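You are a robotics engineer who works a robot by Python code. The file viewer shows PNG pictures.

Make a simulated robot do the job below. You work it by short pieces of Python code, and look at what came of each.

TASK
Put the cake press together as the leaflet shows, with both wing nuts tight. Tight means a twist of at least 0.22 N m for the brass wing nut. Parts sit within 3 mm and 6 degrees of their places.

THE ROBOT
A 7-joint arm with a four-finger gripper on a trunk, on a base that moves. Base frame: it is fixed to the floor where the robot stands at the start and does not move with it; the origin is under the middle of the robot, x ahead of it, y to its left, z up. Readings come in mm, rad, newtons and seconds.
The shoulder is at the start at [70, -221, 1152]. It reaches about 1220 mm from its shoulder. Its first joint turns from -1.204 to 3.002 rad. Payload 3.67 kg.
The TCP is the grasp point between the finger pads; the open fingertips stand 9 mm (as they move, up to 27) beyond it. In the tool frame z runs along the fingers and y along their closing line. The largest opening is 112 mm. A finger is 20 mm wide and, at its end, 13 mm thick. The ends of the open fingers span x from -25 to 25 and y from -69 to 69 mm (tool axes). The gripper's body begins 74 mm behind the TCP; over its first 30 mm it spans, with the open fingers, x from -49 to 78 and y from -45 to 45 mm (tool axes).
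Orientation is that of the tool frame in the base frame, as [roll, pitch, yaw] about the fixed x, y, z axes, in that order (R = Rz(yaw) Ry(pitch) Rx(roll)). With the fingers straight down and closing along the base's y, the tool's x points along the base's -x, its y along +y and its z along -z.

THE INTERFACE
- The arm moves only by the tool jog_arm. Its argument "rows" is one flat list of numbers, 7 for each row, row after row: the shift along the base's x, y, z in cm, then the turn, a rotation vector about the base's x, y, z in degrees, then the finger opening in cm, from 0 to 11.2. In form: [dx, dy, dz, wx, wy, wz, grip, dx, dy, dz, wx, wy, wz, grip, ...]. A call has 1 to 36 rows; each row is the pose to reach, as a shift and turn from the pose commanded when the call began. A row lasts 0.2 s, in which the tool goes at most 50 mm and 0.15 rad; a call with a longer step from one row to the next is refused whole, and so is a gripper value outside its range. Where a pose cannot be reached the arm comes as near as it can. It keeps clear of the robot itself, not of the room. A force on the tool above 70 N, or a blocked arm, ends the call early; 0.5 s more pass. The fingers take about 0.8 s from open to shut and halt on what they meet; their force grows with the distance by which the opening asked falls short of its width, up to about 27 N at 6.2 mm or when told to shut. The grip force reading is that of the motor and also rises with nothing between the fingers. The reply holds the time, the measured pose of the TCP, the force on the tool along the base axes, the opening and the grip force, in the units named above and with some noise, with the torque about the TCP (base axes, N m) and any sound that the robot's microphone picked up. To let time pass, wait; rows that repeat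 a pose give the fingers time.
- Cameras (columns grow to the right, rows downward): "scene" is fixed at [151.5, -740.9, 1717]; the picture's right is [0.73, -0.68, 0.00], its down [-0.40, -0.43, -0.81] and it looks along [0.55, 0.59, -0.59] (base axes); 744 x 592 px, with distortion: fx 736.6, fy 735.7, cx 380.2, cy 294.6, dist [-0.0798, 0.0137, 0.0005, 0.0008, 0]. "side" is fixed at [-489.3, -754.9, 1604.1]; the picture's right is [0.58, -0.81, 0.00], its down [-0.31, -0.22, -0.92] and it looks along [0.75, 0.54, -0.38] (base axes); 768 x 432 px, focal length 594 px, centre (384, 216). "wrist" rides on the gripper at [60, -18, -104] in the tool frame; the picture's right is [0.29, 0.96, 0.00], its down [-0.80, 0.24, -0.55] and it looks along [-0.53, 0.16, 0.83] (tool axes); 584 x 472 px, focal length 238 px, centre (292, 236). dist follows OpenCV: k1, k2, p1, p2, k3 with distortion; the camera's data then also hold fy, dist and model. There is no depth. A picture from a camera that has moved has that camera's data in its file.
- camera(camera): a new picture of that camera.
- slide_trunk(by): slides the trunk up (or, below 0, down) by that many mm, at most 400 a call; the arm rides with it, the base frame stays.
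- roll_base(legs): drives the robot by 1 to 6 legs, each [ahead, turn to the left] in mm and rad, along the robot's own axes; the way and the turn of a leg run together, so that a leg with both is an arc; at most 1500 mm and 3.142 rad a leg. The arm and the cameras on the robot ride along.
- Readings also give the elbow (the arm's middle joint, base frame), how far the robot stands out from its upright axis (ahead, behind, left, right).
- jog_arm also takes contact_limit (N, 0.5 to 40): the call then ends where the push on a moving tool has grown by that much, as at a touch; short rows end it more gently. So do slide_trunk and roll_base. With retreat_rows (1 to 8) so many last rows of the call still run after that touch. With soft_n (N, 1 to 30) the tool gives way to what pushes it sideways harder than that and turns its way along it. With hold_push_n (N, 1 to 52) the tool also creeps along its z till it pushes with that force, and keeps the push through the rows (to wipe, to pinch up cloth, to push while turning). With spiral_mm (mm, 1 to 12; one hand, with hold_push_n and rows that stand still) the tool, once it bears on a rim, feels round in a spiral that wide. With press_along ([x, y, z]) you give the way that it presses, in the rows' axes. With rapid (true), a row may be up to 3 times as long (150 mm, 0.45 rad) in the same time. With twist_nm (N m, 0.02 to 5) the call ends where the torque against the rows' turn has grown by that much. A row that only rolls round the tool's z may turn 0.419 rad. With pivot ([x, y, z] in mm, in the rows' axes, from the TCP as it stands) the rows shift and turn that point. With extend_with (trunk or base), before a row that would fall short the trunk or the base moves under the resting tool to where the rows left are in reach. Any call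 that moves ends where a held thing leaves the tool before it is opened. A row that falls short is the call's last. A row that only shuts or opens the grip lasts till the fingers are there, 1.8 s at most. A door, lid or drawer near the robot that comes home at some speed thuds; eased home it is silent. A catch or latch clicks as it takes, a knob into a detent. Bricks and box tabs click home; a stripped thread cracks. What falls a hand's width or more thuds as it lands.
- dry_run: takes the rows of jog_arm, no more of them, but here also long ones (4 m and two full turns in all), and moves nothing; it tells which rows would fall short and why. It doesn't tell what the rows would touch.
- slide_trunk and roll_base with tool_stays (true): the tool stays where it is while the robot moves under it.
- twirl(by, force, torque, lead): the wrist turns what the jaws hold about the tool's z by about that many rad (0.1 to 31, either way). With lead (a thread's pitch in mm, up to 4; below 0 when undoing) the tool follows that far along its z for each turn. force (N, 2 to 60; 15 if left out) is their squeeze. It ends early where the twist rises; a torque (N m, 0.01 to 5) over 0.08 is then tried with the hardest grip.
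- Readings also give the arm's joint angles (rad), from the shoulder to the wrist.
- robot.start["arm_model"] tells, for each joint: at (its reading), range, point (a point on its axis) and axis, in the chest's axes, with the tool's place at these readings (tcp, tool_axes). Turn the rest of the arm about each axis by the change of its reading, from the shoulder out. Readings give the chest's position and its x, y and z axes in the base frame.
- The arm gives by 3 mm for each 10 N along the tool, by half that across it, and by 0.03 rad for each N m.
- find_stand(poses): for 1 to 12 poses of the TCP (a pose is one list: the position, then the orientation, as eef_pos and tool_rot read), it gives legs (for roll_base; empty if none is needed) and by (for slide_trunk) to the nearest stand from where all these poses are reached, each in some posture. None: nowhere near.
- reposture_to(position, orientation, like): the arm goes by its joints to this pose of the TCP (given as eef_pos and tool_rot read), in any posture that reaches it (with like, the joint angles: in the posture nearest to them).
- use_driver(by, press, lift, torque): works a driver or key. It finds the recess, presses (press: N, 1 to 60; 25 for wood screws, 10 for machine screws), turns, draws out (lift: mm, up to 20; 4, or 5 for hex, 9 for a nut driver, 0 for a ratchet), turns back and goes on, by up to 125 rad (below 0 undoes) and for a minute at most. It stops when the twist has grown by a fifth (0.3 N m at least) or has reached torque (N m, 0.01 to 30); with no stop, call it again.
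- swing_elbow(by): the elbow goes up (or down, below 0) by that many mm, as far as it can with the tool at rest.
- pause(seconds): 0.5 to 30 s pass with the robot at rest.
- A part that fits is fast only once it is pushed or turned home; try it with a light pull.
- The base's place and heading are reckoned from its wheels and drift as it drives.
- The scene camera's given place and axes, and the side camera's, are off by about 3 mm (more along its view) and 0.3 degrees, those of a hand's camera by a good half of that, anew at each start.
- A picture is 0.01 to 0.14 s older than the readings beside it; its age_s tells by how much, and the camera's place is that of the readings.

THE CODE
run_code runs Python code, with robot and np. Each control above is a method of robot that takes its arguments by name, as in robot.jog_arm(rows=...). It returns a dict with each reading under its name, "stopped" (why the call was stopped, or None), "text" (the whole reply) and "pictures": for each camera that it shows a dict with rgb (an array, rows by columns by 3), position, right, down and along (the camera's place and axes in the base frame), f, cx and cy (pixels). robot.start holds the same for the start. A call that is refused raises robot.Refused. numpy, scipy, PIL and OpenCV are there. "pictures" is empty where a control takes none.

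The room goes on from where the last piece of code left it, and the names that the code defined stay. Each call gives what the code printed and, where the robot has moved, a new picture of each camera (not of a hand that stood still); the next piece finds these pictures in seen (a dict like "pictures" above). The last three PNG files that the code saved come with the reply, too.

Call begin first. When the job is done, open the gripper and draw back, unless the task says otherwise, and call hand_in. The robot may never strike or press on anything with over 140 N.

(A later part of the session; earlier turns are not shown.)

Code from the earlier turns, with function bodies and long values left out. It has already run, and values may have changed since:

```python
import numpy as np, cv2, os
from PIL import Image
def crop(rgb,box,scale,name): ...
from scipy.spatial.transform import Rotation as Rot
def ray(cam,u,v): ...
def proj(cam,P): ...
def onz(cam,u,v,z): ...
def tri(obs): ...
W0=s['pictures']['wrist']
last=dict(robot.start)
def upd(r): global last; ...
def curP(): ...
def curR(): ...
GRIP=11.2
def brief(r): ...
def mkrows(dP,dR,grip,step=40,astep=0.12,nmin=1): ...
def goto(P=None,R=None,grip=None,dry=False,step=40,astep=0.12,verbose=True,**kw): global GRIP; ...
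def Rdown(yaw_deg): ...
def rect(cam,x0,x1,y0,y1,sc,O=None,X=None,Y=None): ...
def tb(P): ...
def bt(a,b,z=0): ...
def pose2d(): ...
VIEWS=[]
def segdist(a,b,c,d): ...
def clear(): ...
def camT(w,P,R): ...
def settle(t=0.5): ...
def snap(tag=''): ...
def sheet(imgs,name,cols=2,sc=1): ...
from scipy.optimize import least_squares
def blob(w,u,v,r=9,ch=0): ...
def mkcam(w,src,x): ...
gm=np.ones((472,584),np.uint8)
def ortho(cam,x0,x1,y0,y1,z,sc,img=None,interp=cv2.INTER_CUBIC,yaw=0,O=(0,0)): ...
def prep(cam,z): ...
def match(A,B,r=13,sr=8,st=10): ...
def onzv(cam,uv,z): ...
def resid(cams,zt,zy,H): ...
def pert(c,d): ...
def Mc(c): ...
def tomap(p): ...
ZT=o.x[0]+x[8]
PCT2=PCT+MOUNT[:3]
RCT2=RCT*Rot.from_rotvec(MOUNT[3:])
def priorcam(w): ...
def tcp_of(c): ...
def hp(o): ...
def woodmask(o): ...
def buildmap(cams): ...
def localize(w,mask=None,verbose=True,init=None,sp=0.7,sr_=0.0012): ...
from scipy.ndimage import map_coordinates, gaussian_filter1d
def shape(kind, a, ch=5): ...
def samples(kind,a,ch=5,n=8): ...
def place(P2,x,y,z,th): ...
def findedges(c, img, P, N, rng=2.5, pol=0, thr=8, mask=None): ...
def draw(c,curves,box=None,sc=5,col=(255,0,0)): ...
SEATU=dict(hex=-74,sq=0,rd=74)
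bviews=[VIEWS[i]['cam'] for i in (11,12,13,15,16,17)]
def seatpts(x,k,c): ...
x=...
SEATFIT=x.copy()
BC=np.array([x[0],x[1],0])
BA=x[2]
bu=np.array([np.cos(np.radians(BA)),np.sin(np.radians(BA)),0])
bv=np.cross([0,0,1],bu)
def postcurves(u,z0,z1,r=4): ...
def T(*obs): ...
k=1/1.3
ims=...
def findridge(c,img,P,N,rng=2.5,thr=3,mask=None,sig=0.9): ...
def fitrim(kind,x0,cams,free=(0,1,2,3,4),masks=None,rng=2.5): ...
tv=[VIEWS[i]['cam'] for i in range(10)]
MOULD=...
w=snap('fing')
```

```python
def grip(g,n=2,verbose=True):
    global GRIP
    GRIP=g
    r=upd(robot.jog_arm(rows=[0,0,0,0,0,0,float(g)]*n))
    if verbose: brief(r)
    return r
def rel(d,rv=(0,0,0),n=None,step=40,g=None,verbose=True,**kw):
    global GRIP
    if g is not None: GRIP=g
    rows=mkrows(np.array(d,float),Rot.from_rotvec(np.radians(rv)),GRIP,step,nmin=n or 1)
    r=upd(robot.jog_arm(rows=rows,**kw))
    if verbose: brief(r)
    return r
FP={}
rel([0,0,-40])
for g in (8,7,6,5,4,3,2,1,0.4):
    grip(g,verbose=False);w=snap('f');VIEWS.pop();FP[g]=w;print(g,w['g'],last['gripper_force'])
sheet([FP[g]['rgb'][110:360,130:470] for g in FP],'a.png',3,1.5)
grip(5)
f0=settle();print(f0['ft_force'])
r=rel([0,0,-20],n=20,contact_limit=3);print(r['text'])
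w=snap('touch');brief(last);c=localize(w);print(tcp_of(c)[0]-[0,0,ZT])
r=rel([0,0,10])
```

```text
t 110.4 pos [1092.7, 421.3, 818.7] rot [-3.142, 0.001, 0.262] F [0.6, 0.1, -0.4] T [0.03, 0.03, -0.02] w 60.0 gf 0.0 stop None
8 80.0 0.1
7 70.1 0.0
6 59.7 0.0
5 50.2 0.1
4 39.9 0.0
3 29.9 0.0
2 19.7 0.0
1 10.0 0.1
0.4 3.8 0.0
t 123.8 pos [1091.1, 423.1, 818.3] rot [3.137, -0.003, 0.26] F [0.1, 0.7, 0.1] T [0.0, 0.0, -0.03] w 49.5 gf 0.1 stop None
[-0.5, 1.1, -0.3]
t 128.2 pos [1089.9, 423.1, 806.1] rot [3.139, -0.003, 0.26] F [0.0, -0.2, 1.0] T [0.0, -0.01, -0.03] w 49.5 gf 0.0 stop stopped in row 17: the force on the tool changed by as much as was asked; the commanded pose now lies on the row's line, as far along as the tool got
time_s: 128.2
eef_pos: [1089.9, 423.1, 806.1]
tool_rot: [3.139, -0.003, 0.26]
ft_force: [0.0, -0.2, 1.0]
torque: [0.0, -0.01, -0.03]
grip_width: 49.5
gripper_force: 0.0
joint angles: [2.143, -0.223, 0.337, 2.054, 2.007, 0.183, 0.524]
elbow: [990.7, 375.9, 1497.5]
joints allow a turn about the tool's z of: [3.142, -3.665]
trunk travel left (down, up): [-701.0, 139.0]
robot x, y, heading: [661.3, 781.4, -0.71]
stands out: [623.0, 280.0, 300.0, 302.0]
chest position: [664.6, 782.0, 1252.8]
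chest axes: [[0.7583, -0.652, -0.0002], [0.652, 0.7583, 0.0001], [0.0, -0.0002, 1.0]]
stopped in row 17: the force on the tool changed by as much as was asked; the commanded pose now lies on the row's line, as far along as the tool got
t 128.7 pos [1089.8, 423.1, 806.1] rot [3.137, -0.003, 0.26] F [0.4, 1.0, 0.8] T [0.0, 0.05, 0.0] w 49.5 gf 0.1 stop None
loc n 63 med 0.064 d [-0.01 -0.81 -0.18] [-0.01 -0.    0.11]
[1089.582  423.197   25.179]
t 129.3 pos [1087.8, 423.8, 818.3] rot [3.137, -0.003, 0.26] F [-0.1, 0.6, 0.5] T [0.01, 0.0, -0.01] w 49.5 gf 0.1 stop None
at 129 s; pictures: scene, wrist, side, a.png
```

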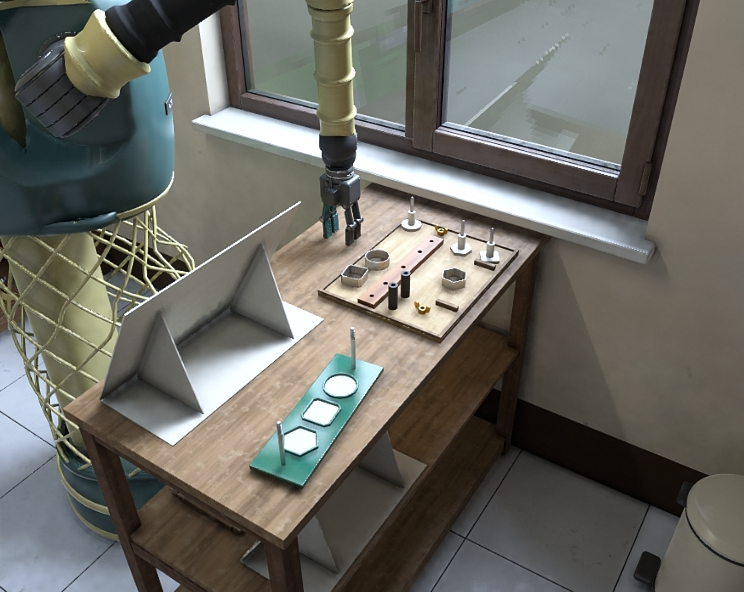

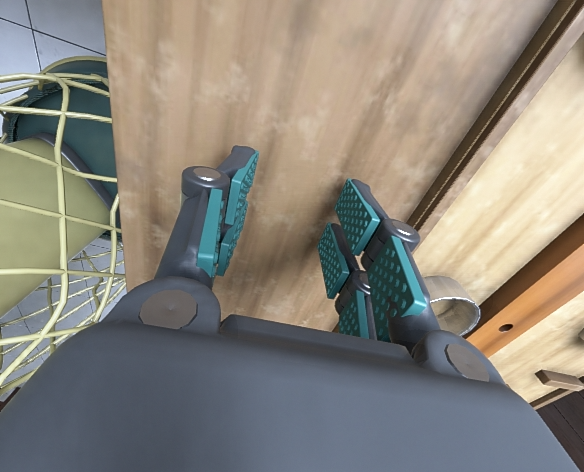

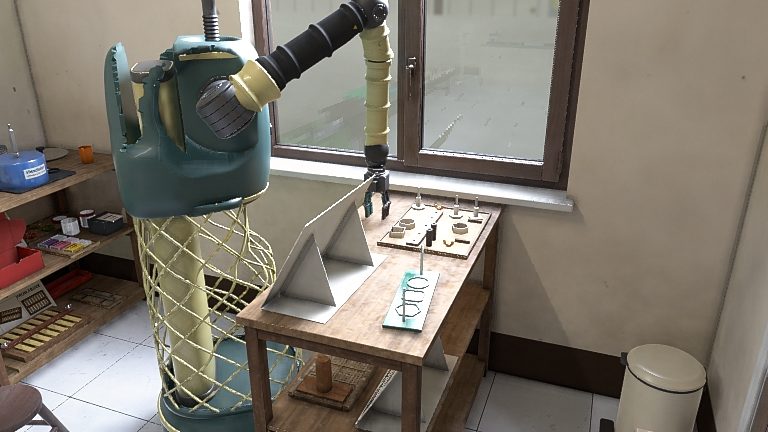

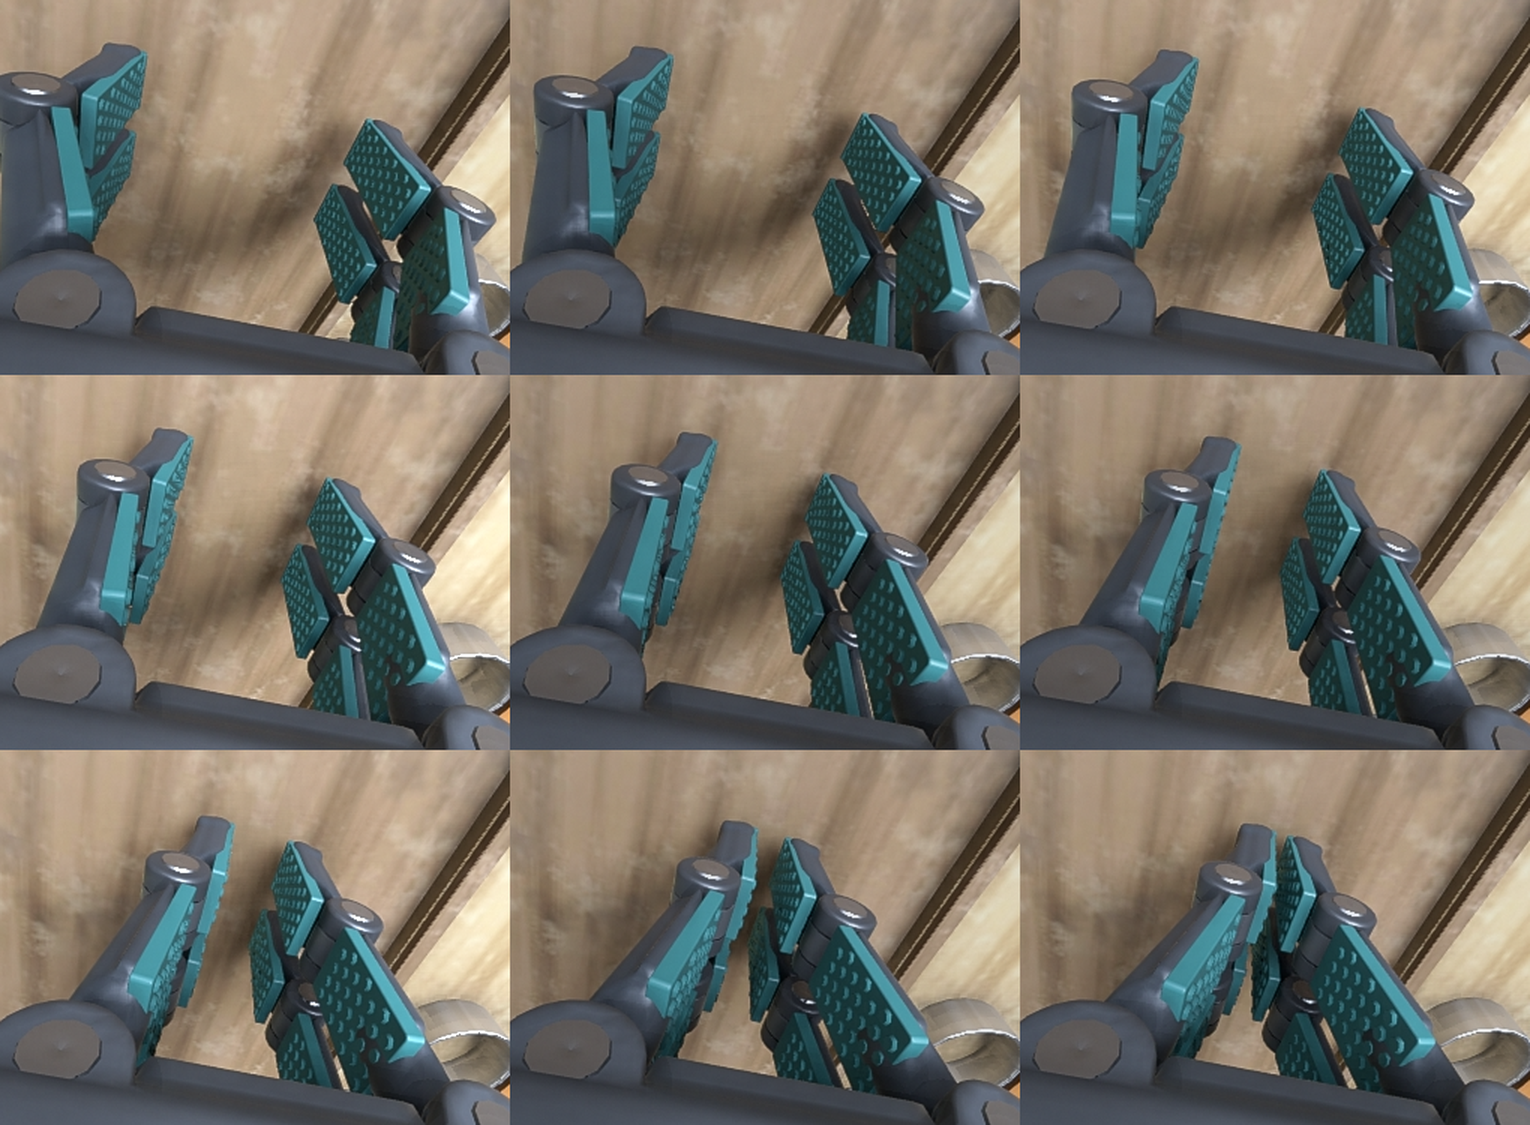

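```python
M_=RCT2.as_matrix();CT=dict(position=PCT2,right=M_[:,0],down=M_[:,1],along=M_[:,2],f=W0['f'],cx=291.5,cy=235.5)
def ony(u,v,y):
    o_,d=ray(CT,u,v);return o_+d*(y-o_[1])/d[1]
def onx(u,v,x):
    o_,d=ray(CT,u,v);return o_+d*(x-o_[0])/d[0]
pix={8:dict(L=(147,53),R=[(370,120),(343,160),(333,186),(314,219)]),7:dict(L=(673-510,55),R=[(866-510,114),(841-510,153),(831-510,180),(812-510,212)]),
 6:dict(L=(1198-1020,59),R=[(1363-1020,109),(1338-1020,148),(1329-1020,175),(1311-1020,207)]),5:dict(L=(194,438-375),R=[(330,479-375),(307,518-375),(299,545-375),(282,578-375)]),
 3:dict(L=(1241-1020,444-375),R=[(1322-1020,471-375),(1302-1020,510-375),(1295-1020,538-375),(1280-1020,571-375)]),2:dict(L=(235,823-750),R=[(290,842-750),(272,882-750),(265,909-750),(249,942-750)])}
for g,d in pix.items():
    cv=lambda p:((p[0]+.5)/1.5+130-.5,(p[1]+.5)/1.5+110-.5)
    wd=FP[g]['g']
    print(g,onx(*cv(d['L']),25).round(1),onx(*cv(d['R'][0]),25).round(1),[ony(*cv(p),wd/2).round(1) for p in d['R']])
def fmask(w):
    hsv=cv2.cvtColor(w['rgb'],cv2.COLOR_RGB2HSV).astype(int);im=w['rgb'].astype(int)
    m=((im[...,2]>=im[...,0]-2)).astype(np.uint8);m[:130]=0;m[:300,:125]=0;m[:300,450:]=0
    m=cv2.morphologyEx(m,cv2.MORPH_CLOSE,np.ones((5,5),np.uint8))
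    cv2.fillPoly(m,[np.array([(0,472),(0,400),(80,322),(120,290),(218,290),(228,312),(405,340),(470,325),(500,360),(584,440),(584,472)])],1)
    return 1-cv2.dilate(m,np.ones((5,5),np.uint8))
FM={g:fmask(FP[g]) for g in FP};FM[11.2]=gm
def getmask(wd):
    ks=np.array(sorted(FM));lo=ks[ks<=wd/10+.15];hi=ks[ks>=wd/10-.15]
    return FM[lo[-1] if len(lo) else ks[0]]&FM[hi[0] if len(hi) else ks[-1]]
sheet([FP[g]['rgb']*FM[g][...,None] for g in (8,5,2,0.4)],'a.png',2)
```

```text
8 [ 25.  -40.   17.6] [25.  41.2 17.1] [array([25.7, 40. , 14.7]), array([ 6.1, 40. , 19.1]), array([-4.8, 40. , 16.2]), array([-23.7,  40. ,  17.5])]
7 [ 25.  -35.3  20.6] [25.  36.2 19.3] [array([25.7, 35. , 16.7]), array([ 6.7, 35.1, 21.3]), array([-4.6, 35. , 18.2]), array([-24.1,  35. ,  21.1])]
6 [ 25.  -30.2  21.2] [25.  31.3 20.6] [array([26.1, 29.9, 17. ]), array([ 6.5, 29.8, 23. ]), array([-4.3, 29.8, 19.3]), array([-23.7,  29.8,  22.3])]
5 [ 25.  -24.8  22.1] [25.  26.4 22. ] [array([26. , 25.1, 18.3]), array([ 6.9, 25.1, 24. ]), array([-3.4, 25.1, 19.4]), array([-22.5,  25.1,  21.9])]
3 [ 25.  -15.3  24.6] [25.  15.2 21.5] [array([25.3, 15. , 20.4]), array([ 6.3, 15. , 26.6]), array([-3.6, 15. , 20.4]), array([-22.4,  15. ,  23. ])]
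2 [ 25.  -10.1  24.9] [25.  10.6 21.9] [array([26. ,  9.9, 18.5]), array([ 7.9,  9.9, 22.9]), array([-1.5,  9.9, 17.6]), array([-22.2,   9.9,  23.6])]
at 129 s; pictures: a.png
```

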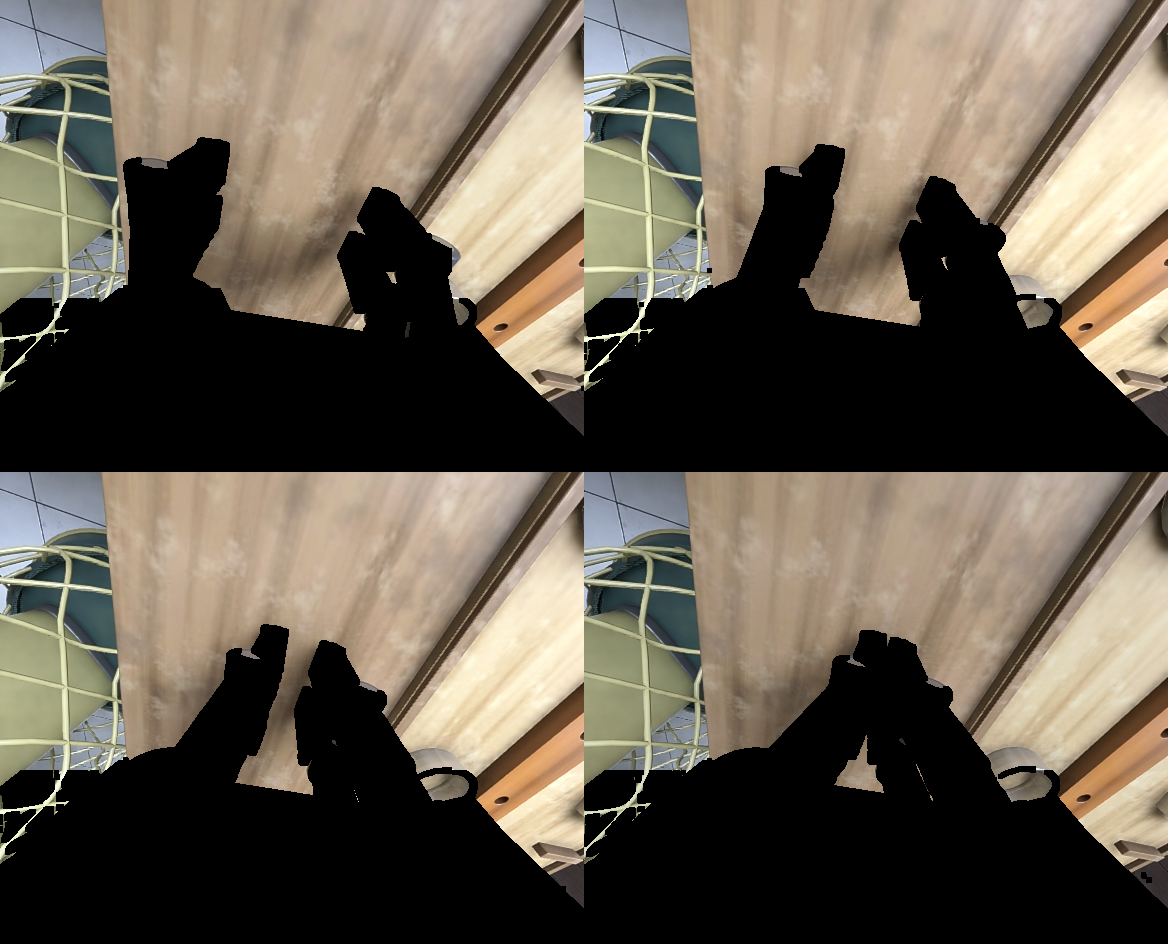

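```python
rel([0,0,15],verbose=False)
def look(tag='',verbose=False,extra=None,t=0.5):
    w=snap(tag);m=getmask(w['g'])
    if extra is not None: m=m&extra
    w['mask']=m
    c=localize(w,m,verbose);w['tP'],w['tR']=tcp_of(c);return w
w=look();p0=w['tP'];e0=w['P'];cum=np.zeros(3)
for d in [(1,0,0),(1,0,0),(1,0,0),(-1,0,0),(-1,0,0),(0,1,0),(0,1,0),(0,0,-5),(0,0,-5),(0,0,10),(0,0,0)]:
    r=rel(d,verbose=False);e1=curP();w=look();cum+=d
    print(cum,'vis',(w['tP']-p0).round(2),'eef',(w['P']-e0).round(1),'early',(e1-e0).round(1),'cam',(w['position']-VIEWS[-2]['position']).round(1),np.degrees((w['tR']*Rdown(-165.3).inv()).as_rotvec()).round(2),w['nm'])
```

```text
[1. 0. 0.] vis [ 0.89 -0.86  0.7 ] eef [-0.4 -1.5  2.2] early [-0.4 -1.6  2.4] cam [ 1.3 -1.1  0.9] [-0.06 -0.33  0.37] 110
[2. 0. 0.] vis [ 1.7  -0.36 -0.27] eef [ 0.8 -0.3  0.1] early [ 0.9 -0.2 -0.1] cam [ 1.5  1.7 -0.2] [-0.09 -0.28  0.36] 99
[3. 0. 0.] vis [ 2.87  0.46 -0.54] eef [ 1.6 -0.5 -1. ] early [ 1.6 -0.5 -1. ] cam [ 0.7 -0.3 -1.7] [-0.12 -0.28  0.35] 97
[2. 0. 0.] vis [1.55 0.03 0.14] eef [-0.4 -0.7  1. ] early [-0.4 -0.5  1.2] cam [-0.7  0.4  1.1] [-0.1  -0.27  0.35] 99
[1. 0. 0.] vis [ 0.92 -0.91 -0.1 ] eef [-0.9 -1.5  0.9] early [-0.9 -1.5  1. ] cam [-1.1 -2.3 -1. ] [-0.13 -0.3   0.36] 100
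[1. 1. 0.] vis [ 1.    0.37 -0.3 ] eef [0.6 0.9 0.2] early [0.6 1.  0.1] cam [0.2 3.6 0.5] [-0.16 -0.29  0.37] 99
[1. 2. 0.] vis [0.29 2.23 0.59] eef [-0.4  2.2  1.2] early [-0.4  2.4  1.2] cam [-0.7  1.5  0.9] [-0.12 -0.29  0.35] 110
[ 1.  2. -5.] vis [-0.11  1.08 -4.16] eef [-1.1  0.5 -3.2] early [-1.2  0.8 -3.1] cam [-0.3 -2.3 -4.4] [-0.12 -0.33  0.35] 100
[  1.   2. -10.] vis [ -0.34   0.77 -10.39] eef [-1.   0.3 -9.9] early [ -1.1   0.3 -10.1] cam [-1.4  1.1 -5.2] [-0.12 -0.29  0.35] 88
[1. 2. 0.] vis [-0.83  1.4   0.72] eef [-2.   1.9  1.7] early [-2.2  1.9  1.9] cam [ 0.5 -0.3  9.9] [-0.12 -0.31  0.35] 108
[1. 2. 0.] vis [-0.93  1.4   0.72] eef [-2.2  1.9  1.7] early [-2.2  1.9  1.8] cam [-0.1  0.   0.1] [-0.12 -0.31  0.35] 107
at 141 s; pictures: scene, wrist, side
```

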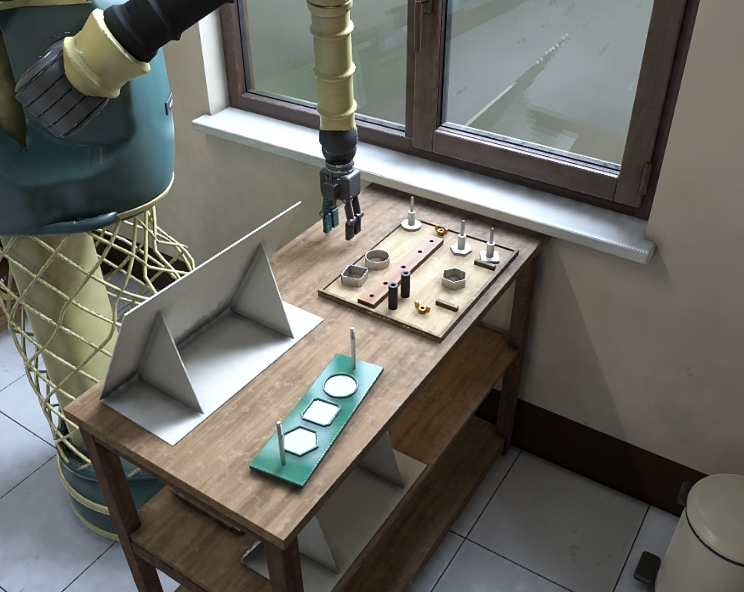

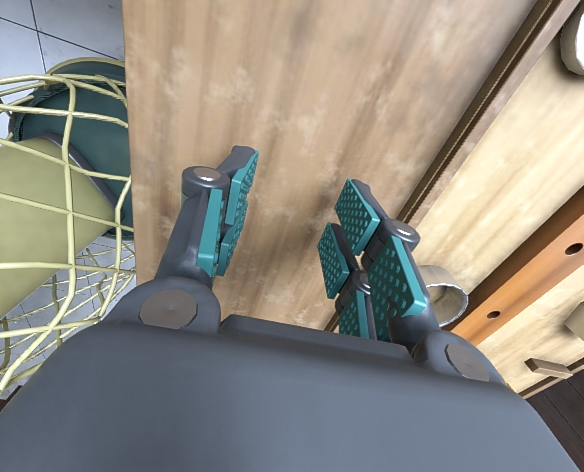

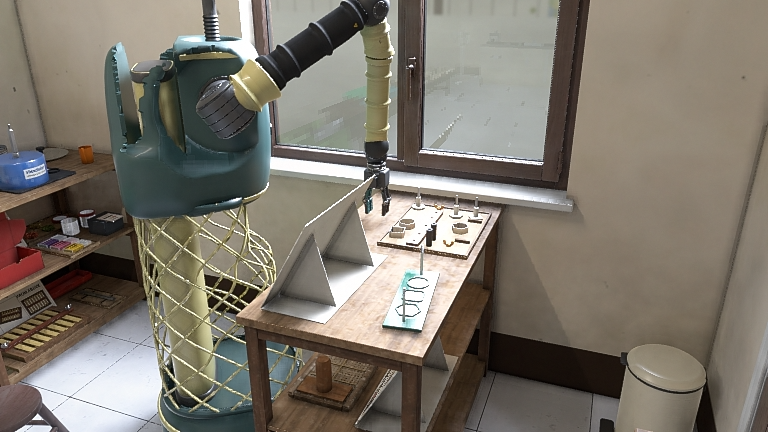

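```python
rel([0,0,100],g=6.4)
k=1/1.3
print('tray corner top',T((5,236*k,35*k),(8,(1232-759)*k,(477-442)*k),(1,(1357-759)*k,187*k)))
print('tray corner top',T((7,141*k,(448-442)*k),(8,(860-759)*k,(536-442)*k),(2,143*k,(598-442)*k)))
def mosaic(cams,x0,x1,y0,y1,z,sc):
    best=None
    for c in cams:
        oo=ortho(c,x0,x1,y0,y1,z,sc);m=ortho(c,x0,x1,y0,y1,z,sc,gm,cv2.INTER_NEAREST)>0
        XX,YY=np.meshgrid(np.arange(x0,x1,1/sc),np.arange(y1,y0,-1/sc))
        d=np.hypot(XX-c['position'][0],YY-c['position'][1])+0.5*(c['position'][2]-z)+1e4*(~m)
        if best is None: best=d;out=oo
        else:
            kk=d<best;out[kk]=oo[kk];best=np.minimum(best,d)
    return out
MX=(890,1340,-10,400);MS=3
MOS=mosaic(tv,*MX,800,MS)
def foot(img,x,y,yaw,wd,col=(255,0,0)):
    for sx in (1,-1):
        for sy in (1,-1):
            P=place(np.array([(5,wd/2),(25,wd/2),(25,wd/2+13),(5,wd/2+13)])*[sx,sy],x,y,0,yaw)
            cv2.polylines(img,[np.c_[(P[:,0]-MX[0])*MS,(MX[3]-P[:,1])*MS].astype(np.int32)],True,col,1)
im=MOS.copy()
foot(im,*MOULD['sq'][:2],24.7,60);foot(im,*MOULD['rd'][:2],14,66);foot(im,*MOULD['hex'][:2],8.1-30,63)
foot(im,982.4,144.4,14,34);foot(im,1031.4,156.4,14,34)
Image.fromarray(im).save('a.png')
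```

```text
t 142.5 pos [1091.5, 425.1, 932.8] rot [3.137, -0.003, 0.26] F [0.6, 0.5, 0.7] T [0.03, 0.03, 0.02] w 63.5 gf 0.1 stop None
tray corner top (array([1274.9,  380.3,  794. ]), array([2.7, 3.5, 1.6]))
tray corner top (array([910.2, 292.4, 803. ]), array([1.4, 1.6, 2.3]))
at 143 s; pictures: scene, wrist, side, a.png
```

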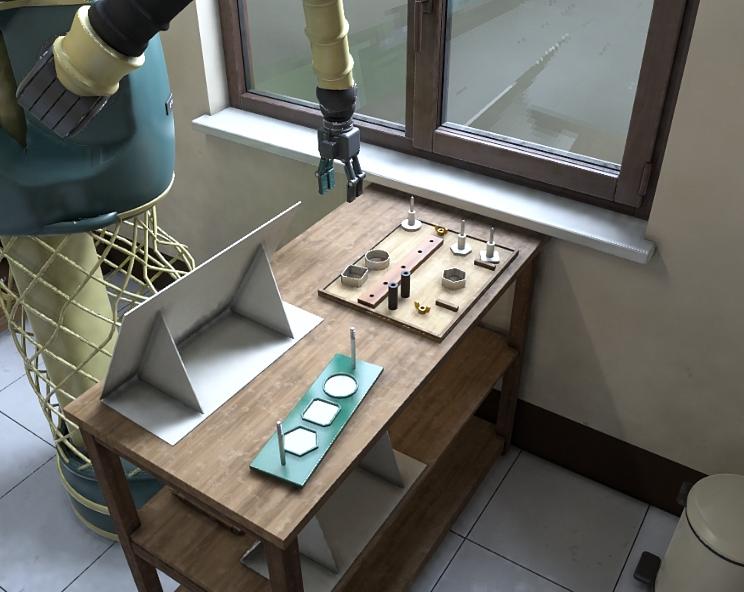

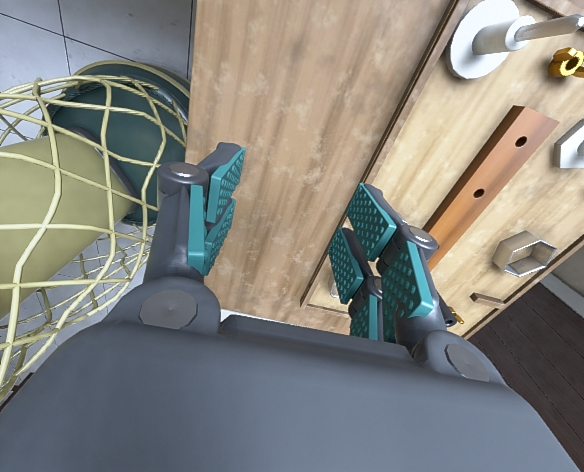

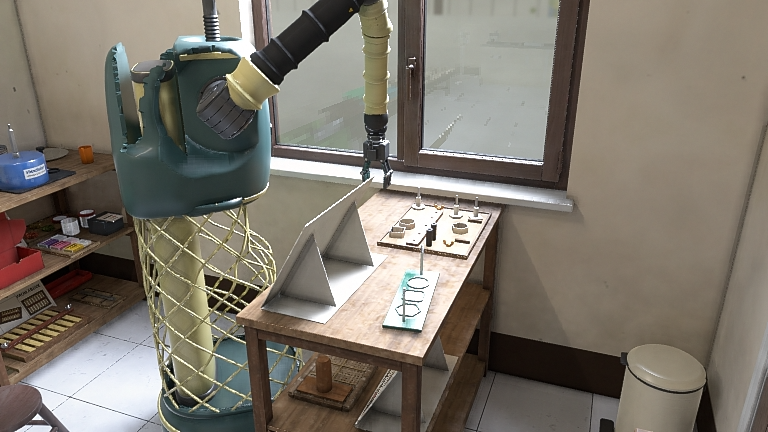

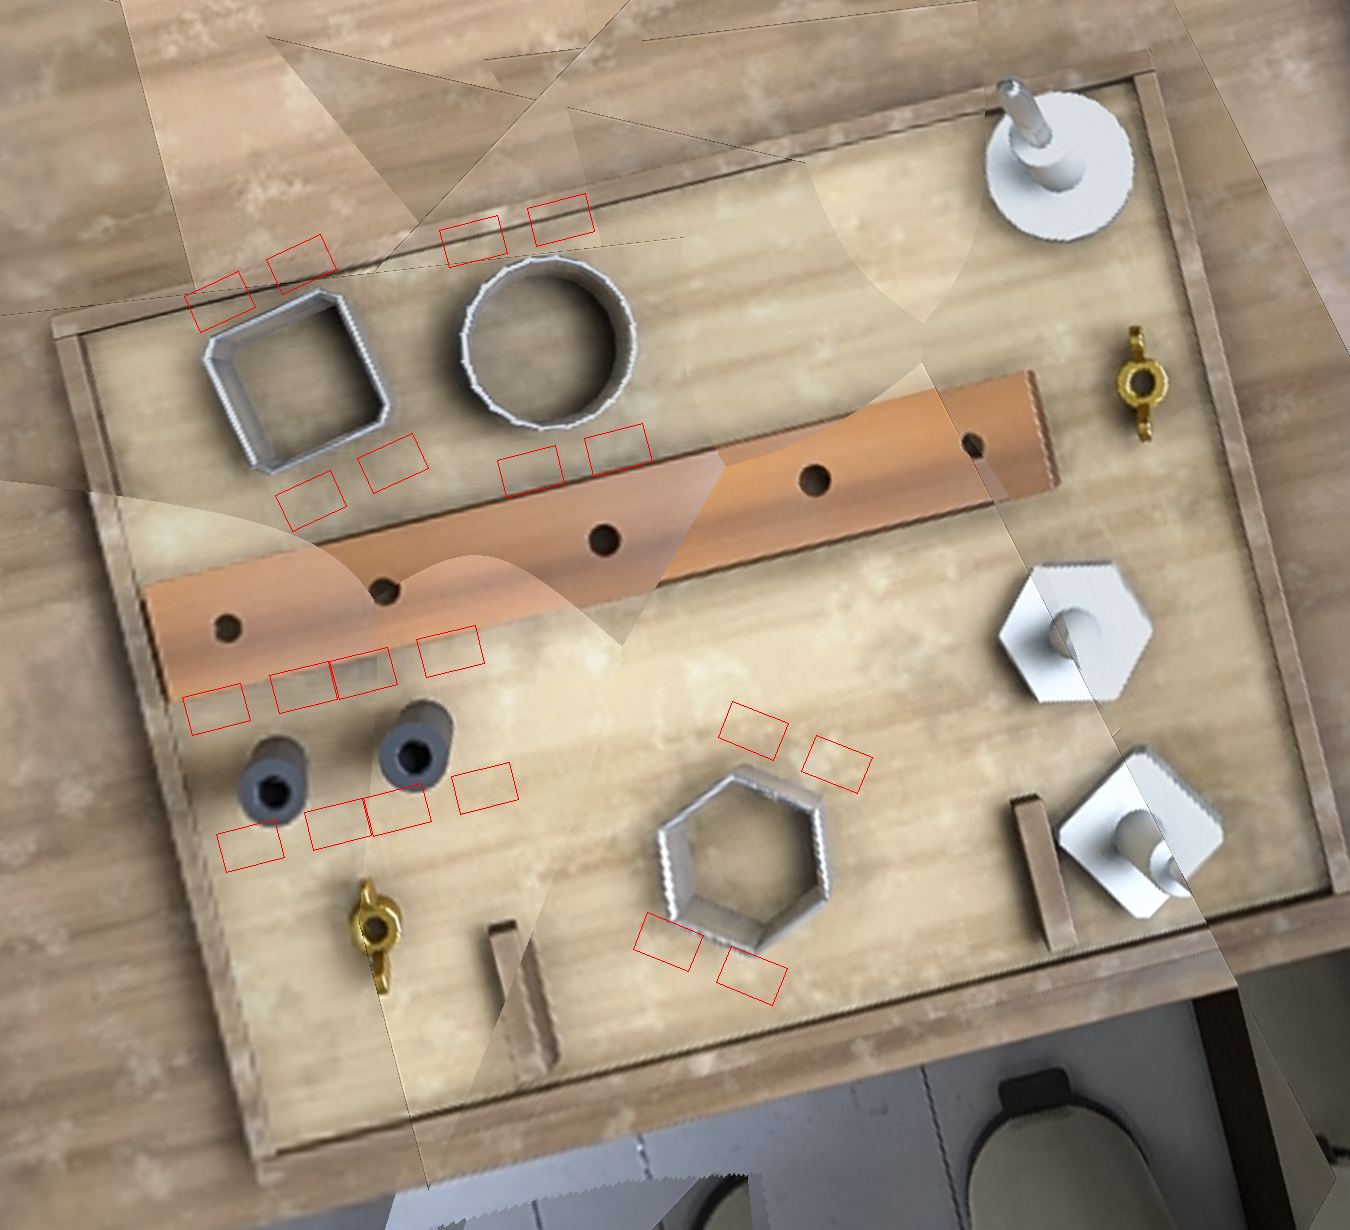

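```python
LT0=np.array([440,165,1045.]);LT1=np.array([851,260,1045.])
def servo(P,R,tol=0.5,rtol=0.25,n=4,verbose=True,extra=None,ztol=None):
    P=np.array(P,float)
    for i in range(n+1):
        w=look('servo',extra=extra)
        d=P-w['tP'];rv=np.degrees((R*w['tR'].inv()).as_rotvec())
        if verbose: print('  err',d.round(2),rv.round(2),'n',w['nm'])
        if (np.linalg.norm(d[:2])<tol and abs(d[2])<(ztol or max(tol,0.8)) and np.linalg.norm(rv)<rtol) or i==n: break
        g=1 if np.linalg.norm(d)>2 else 0.7
        rel(d*g,rv*(1 if np.linalg.norm(rv)>0.12 else 0),verbose=False)
    return w
def showw(w,name='a.png',box=(170,90,430,330),sc=4):
    crop(w['rgb'],box,sc,name)
m=MOULD['hex'];psi=m[3]-90-120
r=goto([m[0],m[1],930],Rdown(psi));clear()
r=goto([m[0],m[1],850],Rdown(psi));clear()
w=servo([m[0],m[1],848],Rdown(psi),tol=0.8)
x=fitrim('hex',m,[w['cam']],free=(0,1,3),masks=[w['mask']])
showw(w)
```

```text
t 144.7 pos [1138.4, 113.7, 925.0] rot [-3.136, 0.007, -0.383] F [-0.2, 0.6, 0.0] T [0.0, 0.04, 0.01] w 63.5 gf 0.0 stop None
clear fore 308 upper 354 elbow [ 806.6  163.6 1489.1] joints [2.131, 0.326, 0.398, 1.644, 2.328, 0.726, 0.295]
t 145.6 pos [1142.0, 115.6, 852.3] rot [-3.138, 0.0, -0.382] F [0.3, -0.2, -0.4] T [-0.03, 0.02, -0.05] w 63.5 gf 0.0 stop None
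clear fore 276 upper 332 elbow [ 838.3  158.4 1444.6] joints [2.026, 0.288, 0.374, 1.604, 2.3, 0.635, 0.318]
  err [ 0.66 -0.67 -4.57] [-0.11  0.24 -0.04] n 86
  err [-1.66 -0.79  0.29] [ 0.24 -0.09 -0.04] n 86
  err [-0.09 -0.49 -1.47] [ 0.24 -0.04 -0.02] n 89
  err [-0.19 -0.71 -0.79] [-0.13  0.27 -0.03] n 88
  err [-0.09 -0.32 -0.48] [-0.14  0.27 -0.03] n 86
hex [1140.647  115.483  813.608    7.794   24.606] med 0.137 40
at 150 s; pictures: scene, wrist, side, a.png
```

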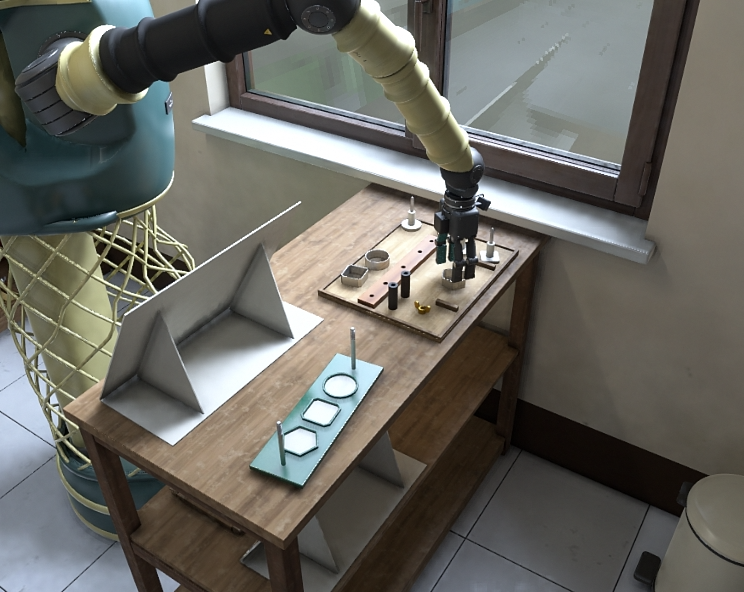

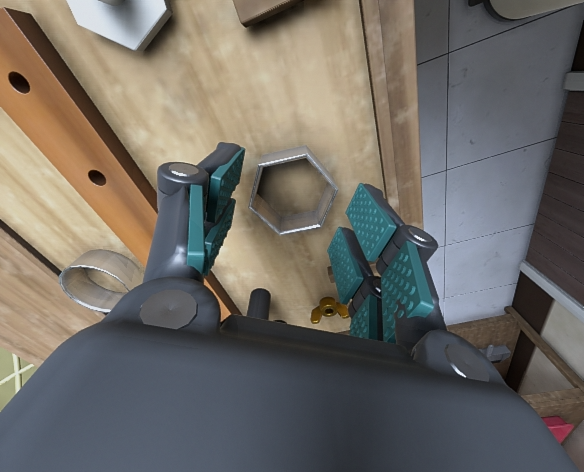

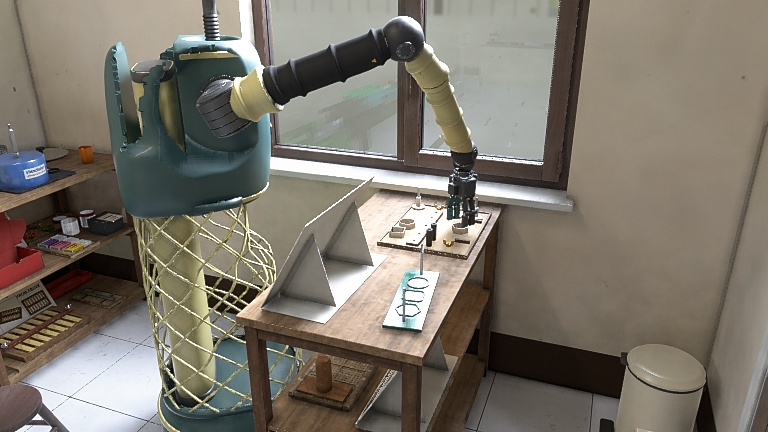

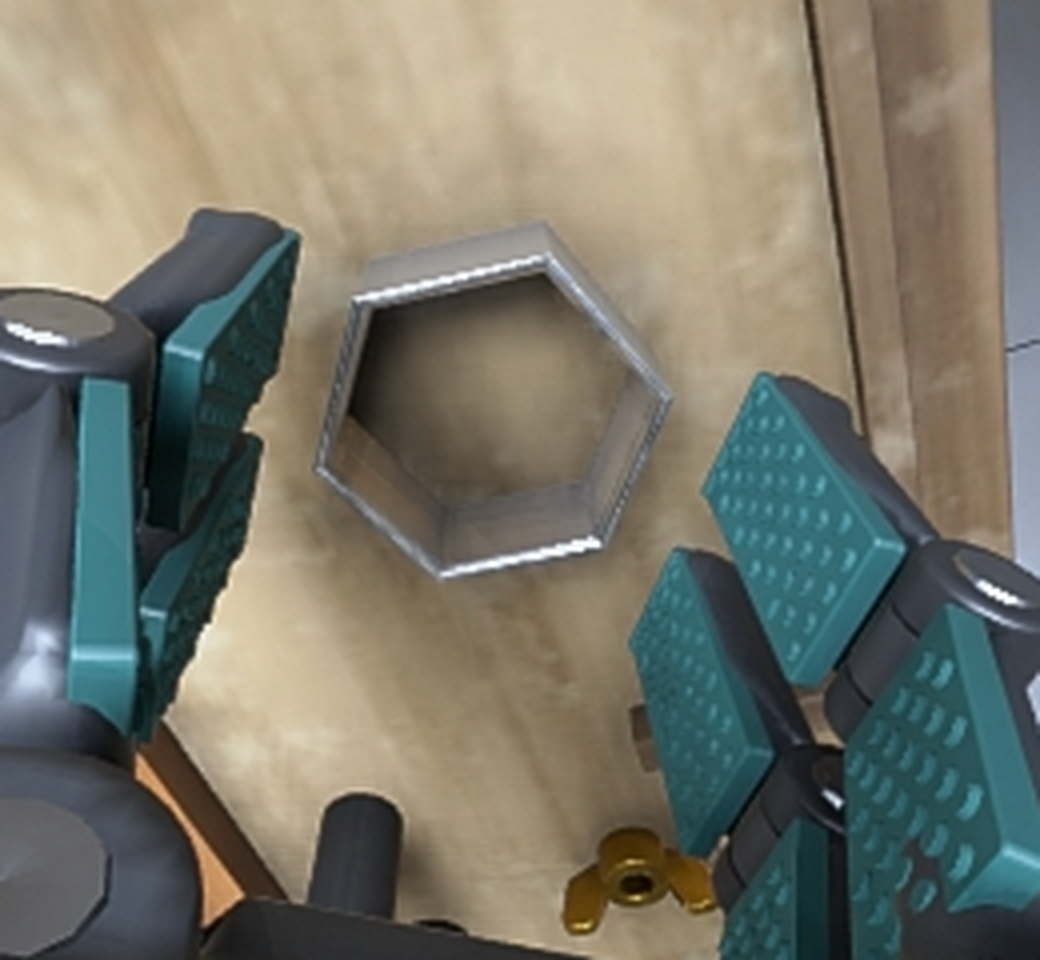

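```python
def servo(P,R,tol=0.6,rtol=0.45,n=3,verbose=True,extra=None,ztol=1.0):
    P=np.array(P,float)
    for i in range(n+1):
        w=look('servo',extra=extra)
        d=P-w['tP'];rv=np.degrees((R*w['tR'].inv()).as_rotvec())
        if verbose: print('  err',d.round(2),rv.round(2),'n',w['nm'])
        okr=np.linalg.norm(rv)<rtol
        if (np.linalg.norm(d[:2])<tol and abs(d[2])<ztol and okr) or i==n: break
        g=1 if np.linalg.norm(d)>2 else 0.7
        rel(d*g,rv*(0 if okr else 0.8),verbose=False)
    return w
r=rel([0,0,-24.5],n=5,contact_limit=4)
w=servo([m[0],m[1],824],Rdown(psi),tol=0.8,n=2)
r=grip(5.5,2);r=grip(4.3,3)
w=look();brief(last)
x=fitrim('hex',m,[w['cam']],free=(0,1,3),masks=[w['mask']])
def inhand(w,x):
    return w['tR'].inv().apply(np.array(x[:3])-w['tP']), (x[3]-np.degrees(np.arctan2(*(-w['tR'].as_matrix()[1::-1,0]))))
print(inhand(w,x))
def rimcurves(kind,x,h=21,t=1):
    return [place(shape(kind,x[4]+t,4.5),x[0],x[1],x[2],x[3]),place(shape(kind,x[4]+t,4.5),x[0],x[1],x[2]-h,x[3])]
Image.fromarray(draw(w['cam'],rimcurves('hex',x),sc=6)).save('a.png')
wg=w
```

```text
t 151.8 pos [1141.3, 114.0, 824.6] rot [3.136, 0.002, -0.382] F [0.1, 0.0, 0.4] T [0.01, 0.01, -0.04] w 63.3 gf 0.0 stop None
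  err [-0.56  1.22 -0.35] [ 0.13 -0.12 -0.07] n 66
  err [-0.5   0.15 -0.04] [ 0.09 -0.11 -0.05] n 66
t 154.1 pos [1141.8, 116.0, 823.7] rot [3.138, 0.002, -0.382] F [0.9, 0.2, -0.4] T [0.02, 0.02, -0.04] w 54.7 gf 0.0 stop None
t 155.4 pos [1142.0, 116.5, 824.1] rot [3.138, 0.002, -0.382] F [0.0, 0.7, 1.0] T [0.0, 0.01, -0.02] w 51.1 gf 26.1 stop None
t 155.9 pos [1142.0, 116.5, 824.1] rot [3.138, 0.002, -0.382] F [0.1, 0.8, 0.1] T [-0.04, 0.04, -0.02] w 51.1 gf 26.3 stop None
hex [1141.438  116.141  813.608    7.47    24.606] med 0.187 30
(array([-0.273, -0.479, 10.558]), np.float64(-150.68241490363394))
at 156 s; pictures: scene, wrist, side, a.png
```

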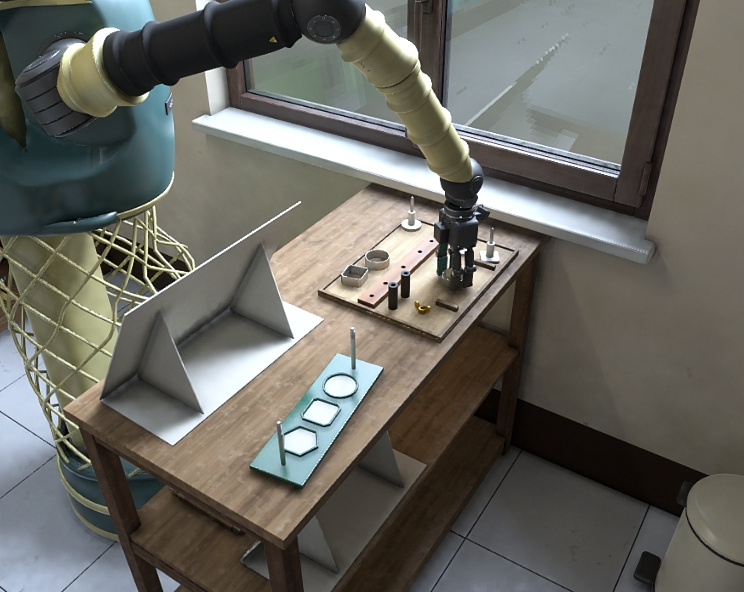

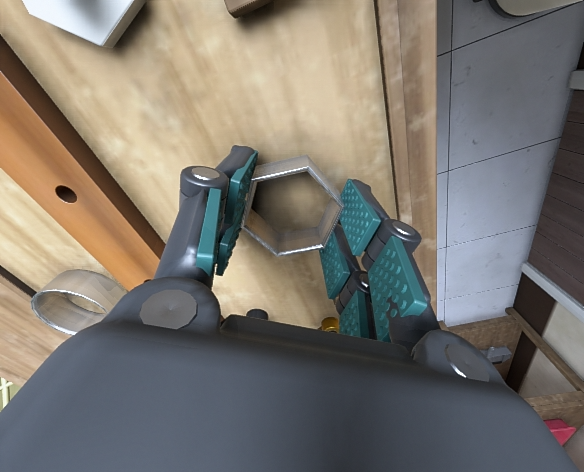

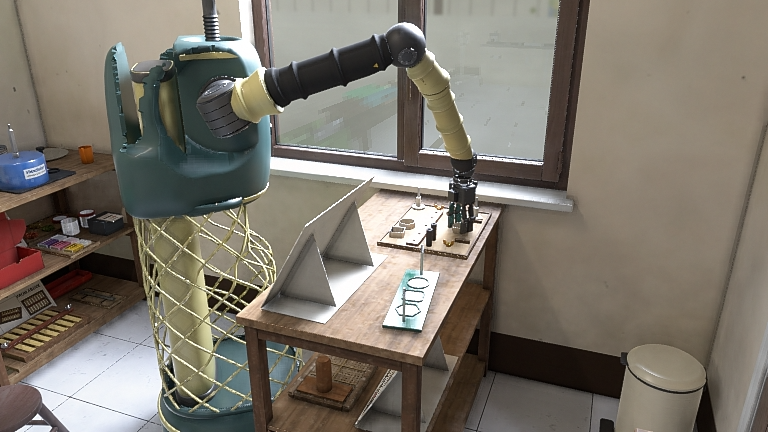

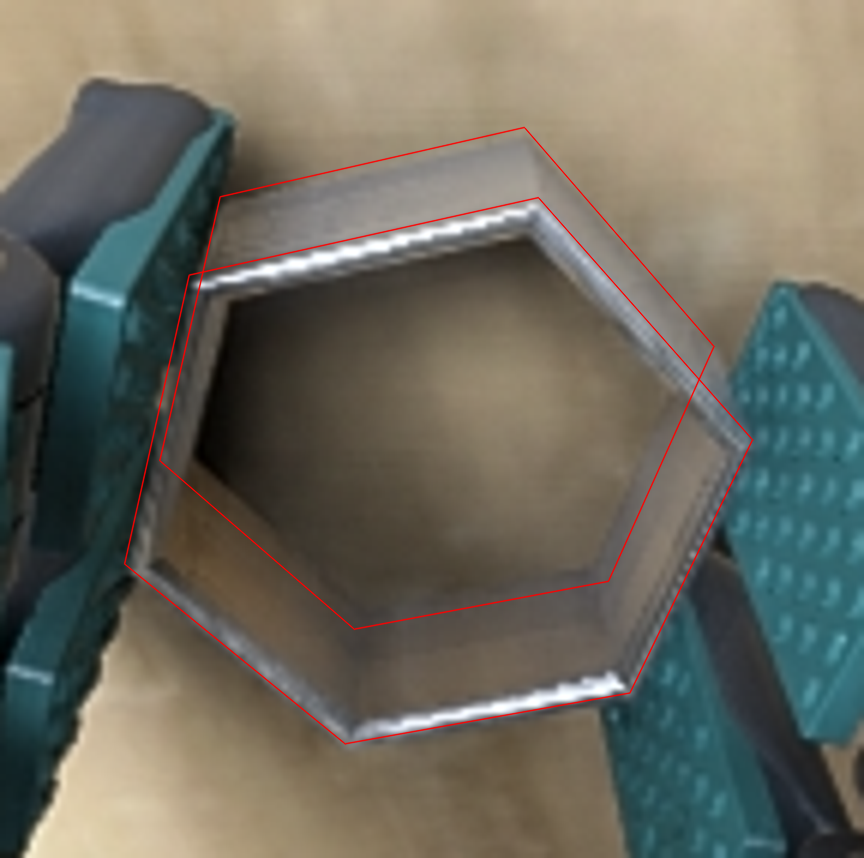

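```python
IH=np.array([-0.27,-0.4,10.56]);IA=-150.3
def yawof(R): return np.degrees(np.arctan2(*(-R.as_matrix()[1::-1,0])))
def seat(k): return BC+SEATU[k]*bu
def heldpose(w,a): 
    p=w['tP']+w['tR'].apply(IH);return np.r_[p,yawof(w['tR'])+IA,a]
r=rel([0,0,15],n=3);r=rel([0,0,100])
psi2=BA-90-120
r=goto([900,60,945],Rdown(psi2));clear()
S=seat('hex')
r=goto([S[0],S[1],945],Rdown(psi2));clear()
w=look(verbose=True)
r=rel(np.array([S[0],S[1],860])-w['tP']);clear()
w=look(verbose=True)
x=fitrim('hex',heldpose(w,24.6),[w['cam']],free=(0,1,3),masks=[w['mask']]);print(inhand(w,x))
def seatcurves(k,z=None):
    a=dict(hex=SEATFIT[5],sq=SEATFIT[6],rd=SEATFIT[7])[k];S=seat(k)
    return [place(shape(k,a,4.5),S[0],S[1],z or SEATFIT[4],BA)]
Image.fromarray(draw(w['cam'],rimcurves('hex',x)+seatcurves('hex')+seatcurves('sq'),sc=5)).save('a.png')
```

```text
t 157.0 pos [1140.1, 117.5, 837.7] rot [3.138, 0.0, -0.382] F [-0.5, -0.1, -1.3] T [0.0, 0.02, 0.01] w 51.1 gf 26.2 stop None
t 158.0 pos [1140.5, 116.8, 938.9] rot [3.14, 0.001, -0.382] F [-0.3, 0.4, -0.9] T [-0.01, -0.02, 0.01] w 51.1 gf 26.8 stop None
t 159.8 pos [900.4, 58.8, 942.6] rot [-3.132, 0.001, -0.154] F [0.3, 0.1, -0.6] T [0.03, 0.01, 0.03] w 51.1 gf 26.4 stop None
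clear fore 241 upper 374 elbow [ 606.  135. 1537.] joints [2.402, 0.644, 0.115, 1.976, 2.108, 0.644, -0.002]
t 162.5 pos [603.6, -13.7, 949.0] rot [3.137, -0.001, -0.152] F [0.8, 0.5, -1.0] T [-0.03, 0.01, 0.03] w 51.1 gf 26.5 stop None
clear fore 245 upper 398 elbow [ 412.5  185.9 1565.7] joints [2.843, 0.827, -0.557, 2.04, 2.15, 0.557, -0.522]
loc n 109 med 0.045 d [ 0.46 -0.28 -0.09] [-0.03  0.   -0.05]
t 164.1 pos [606.9, -18.8, 858.7] rot [3.137, 0.001, -0.153] F [-0.1, 0.5, -0.7] T [0.03, 0.01, 0.0] w 51.1 gf 26.5 stop None
clear fore 213 upper 370 elbow [ 449.6  131.2 1508.2] joints [2.608, 0.883, -0.468, 1.981, 2.061, 0.426, -0.436]
loc n 130 med 0.039 d [ 0.34 -0.6  -0.01] [-0.05 -0.02 -0.05]
hex [606.897 -18.156 847.83   21.026  24.6  ] med 0.09 30
(array([-0.06 ,  0.009, 10.562]), np.float64(-150.2470242629592))
at 165 s; pictures: scene, wrist, side, a.png
```

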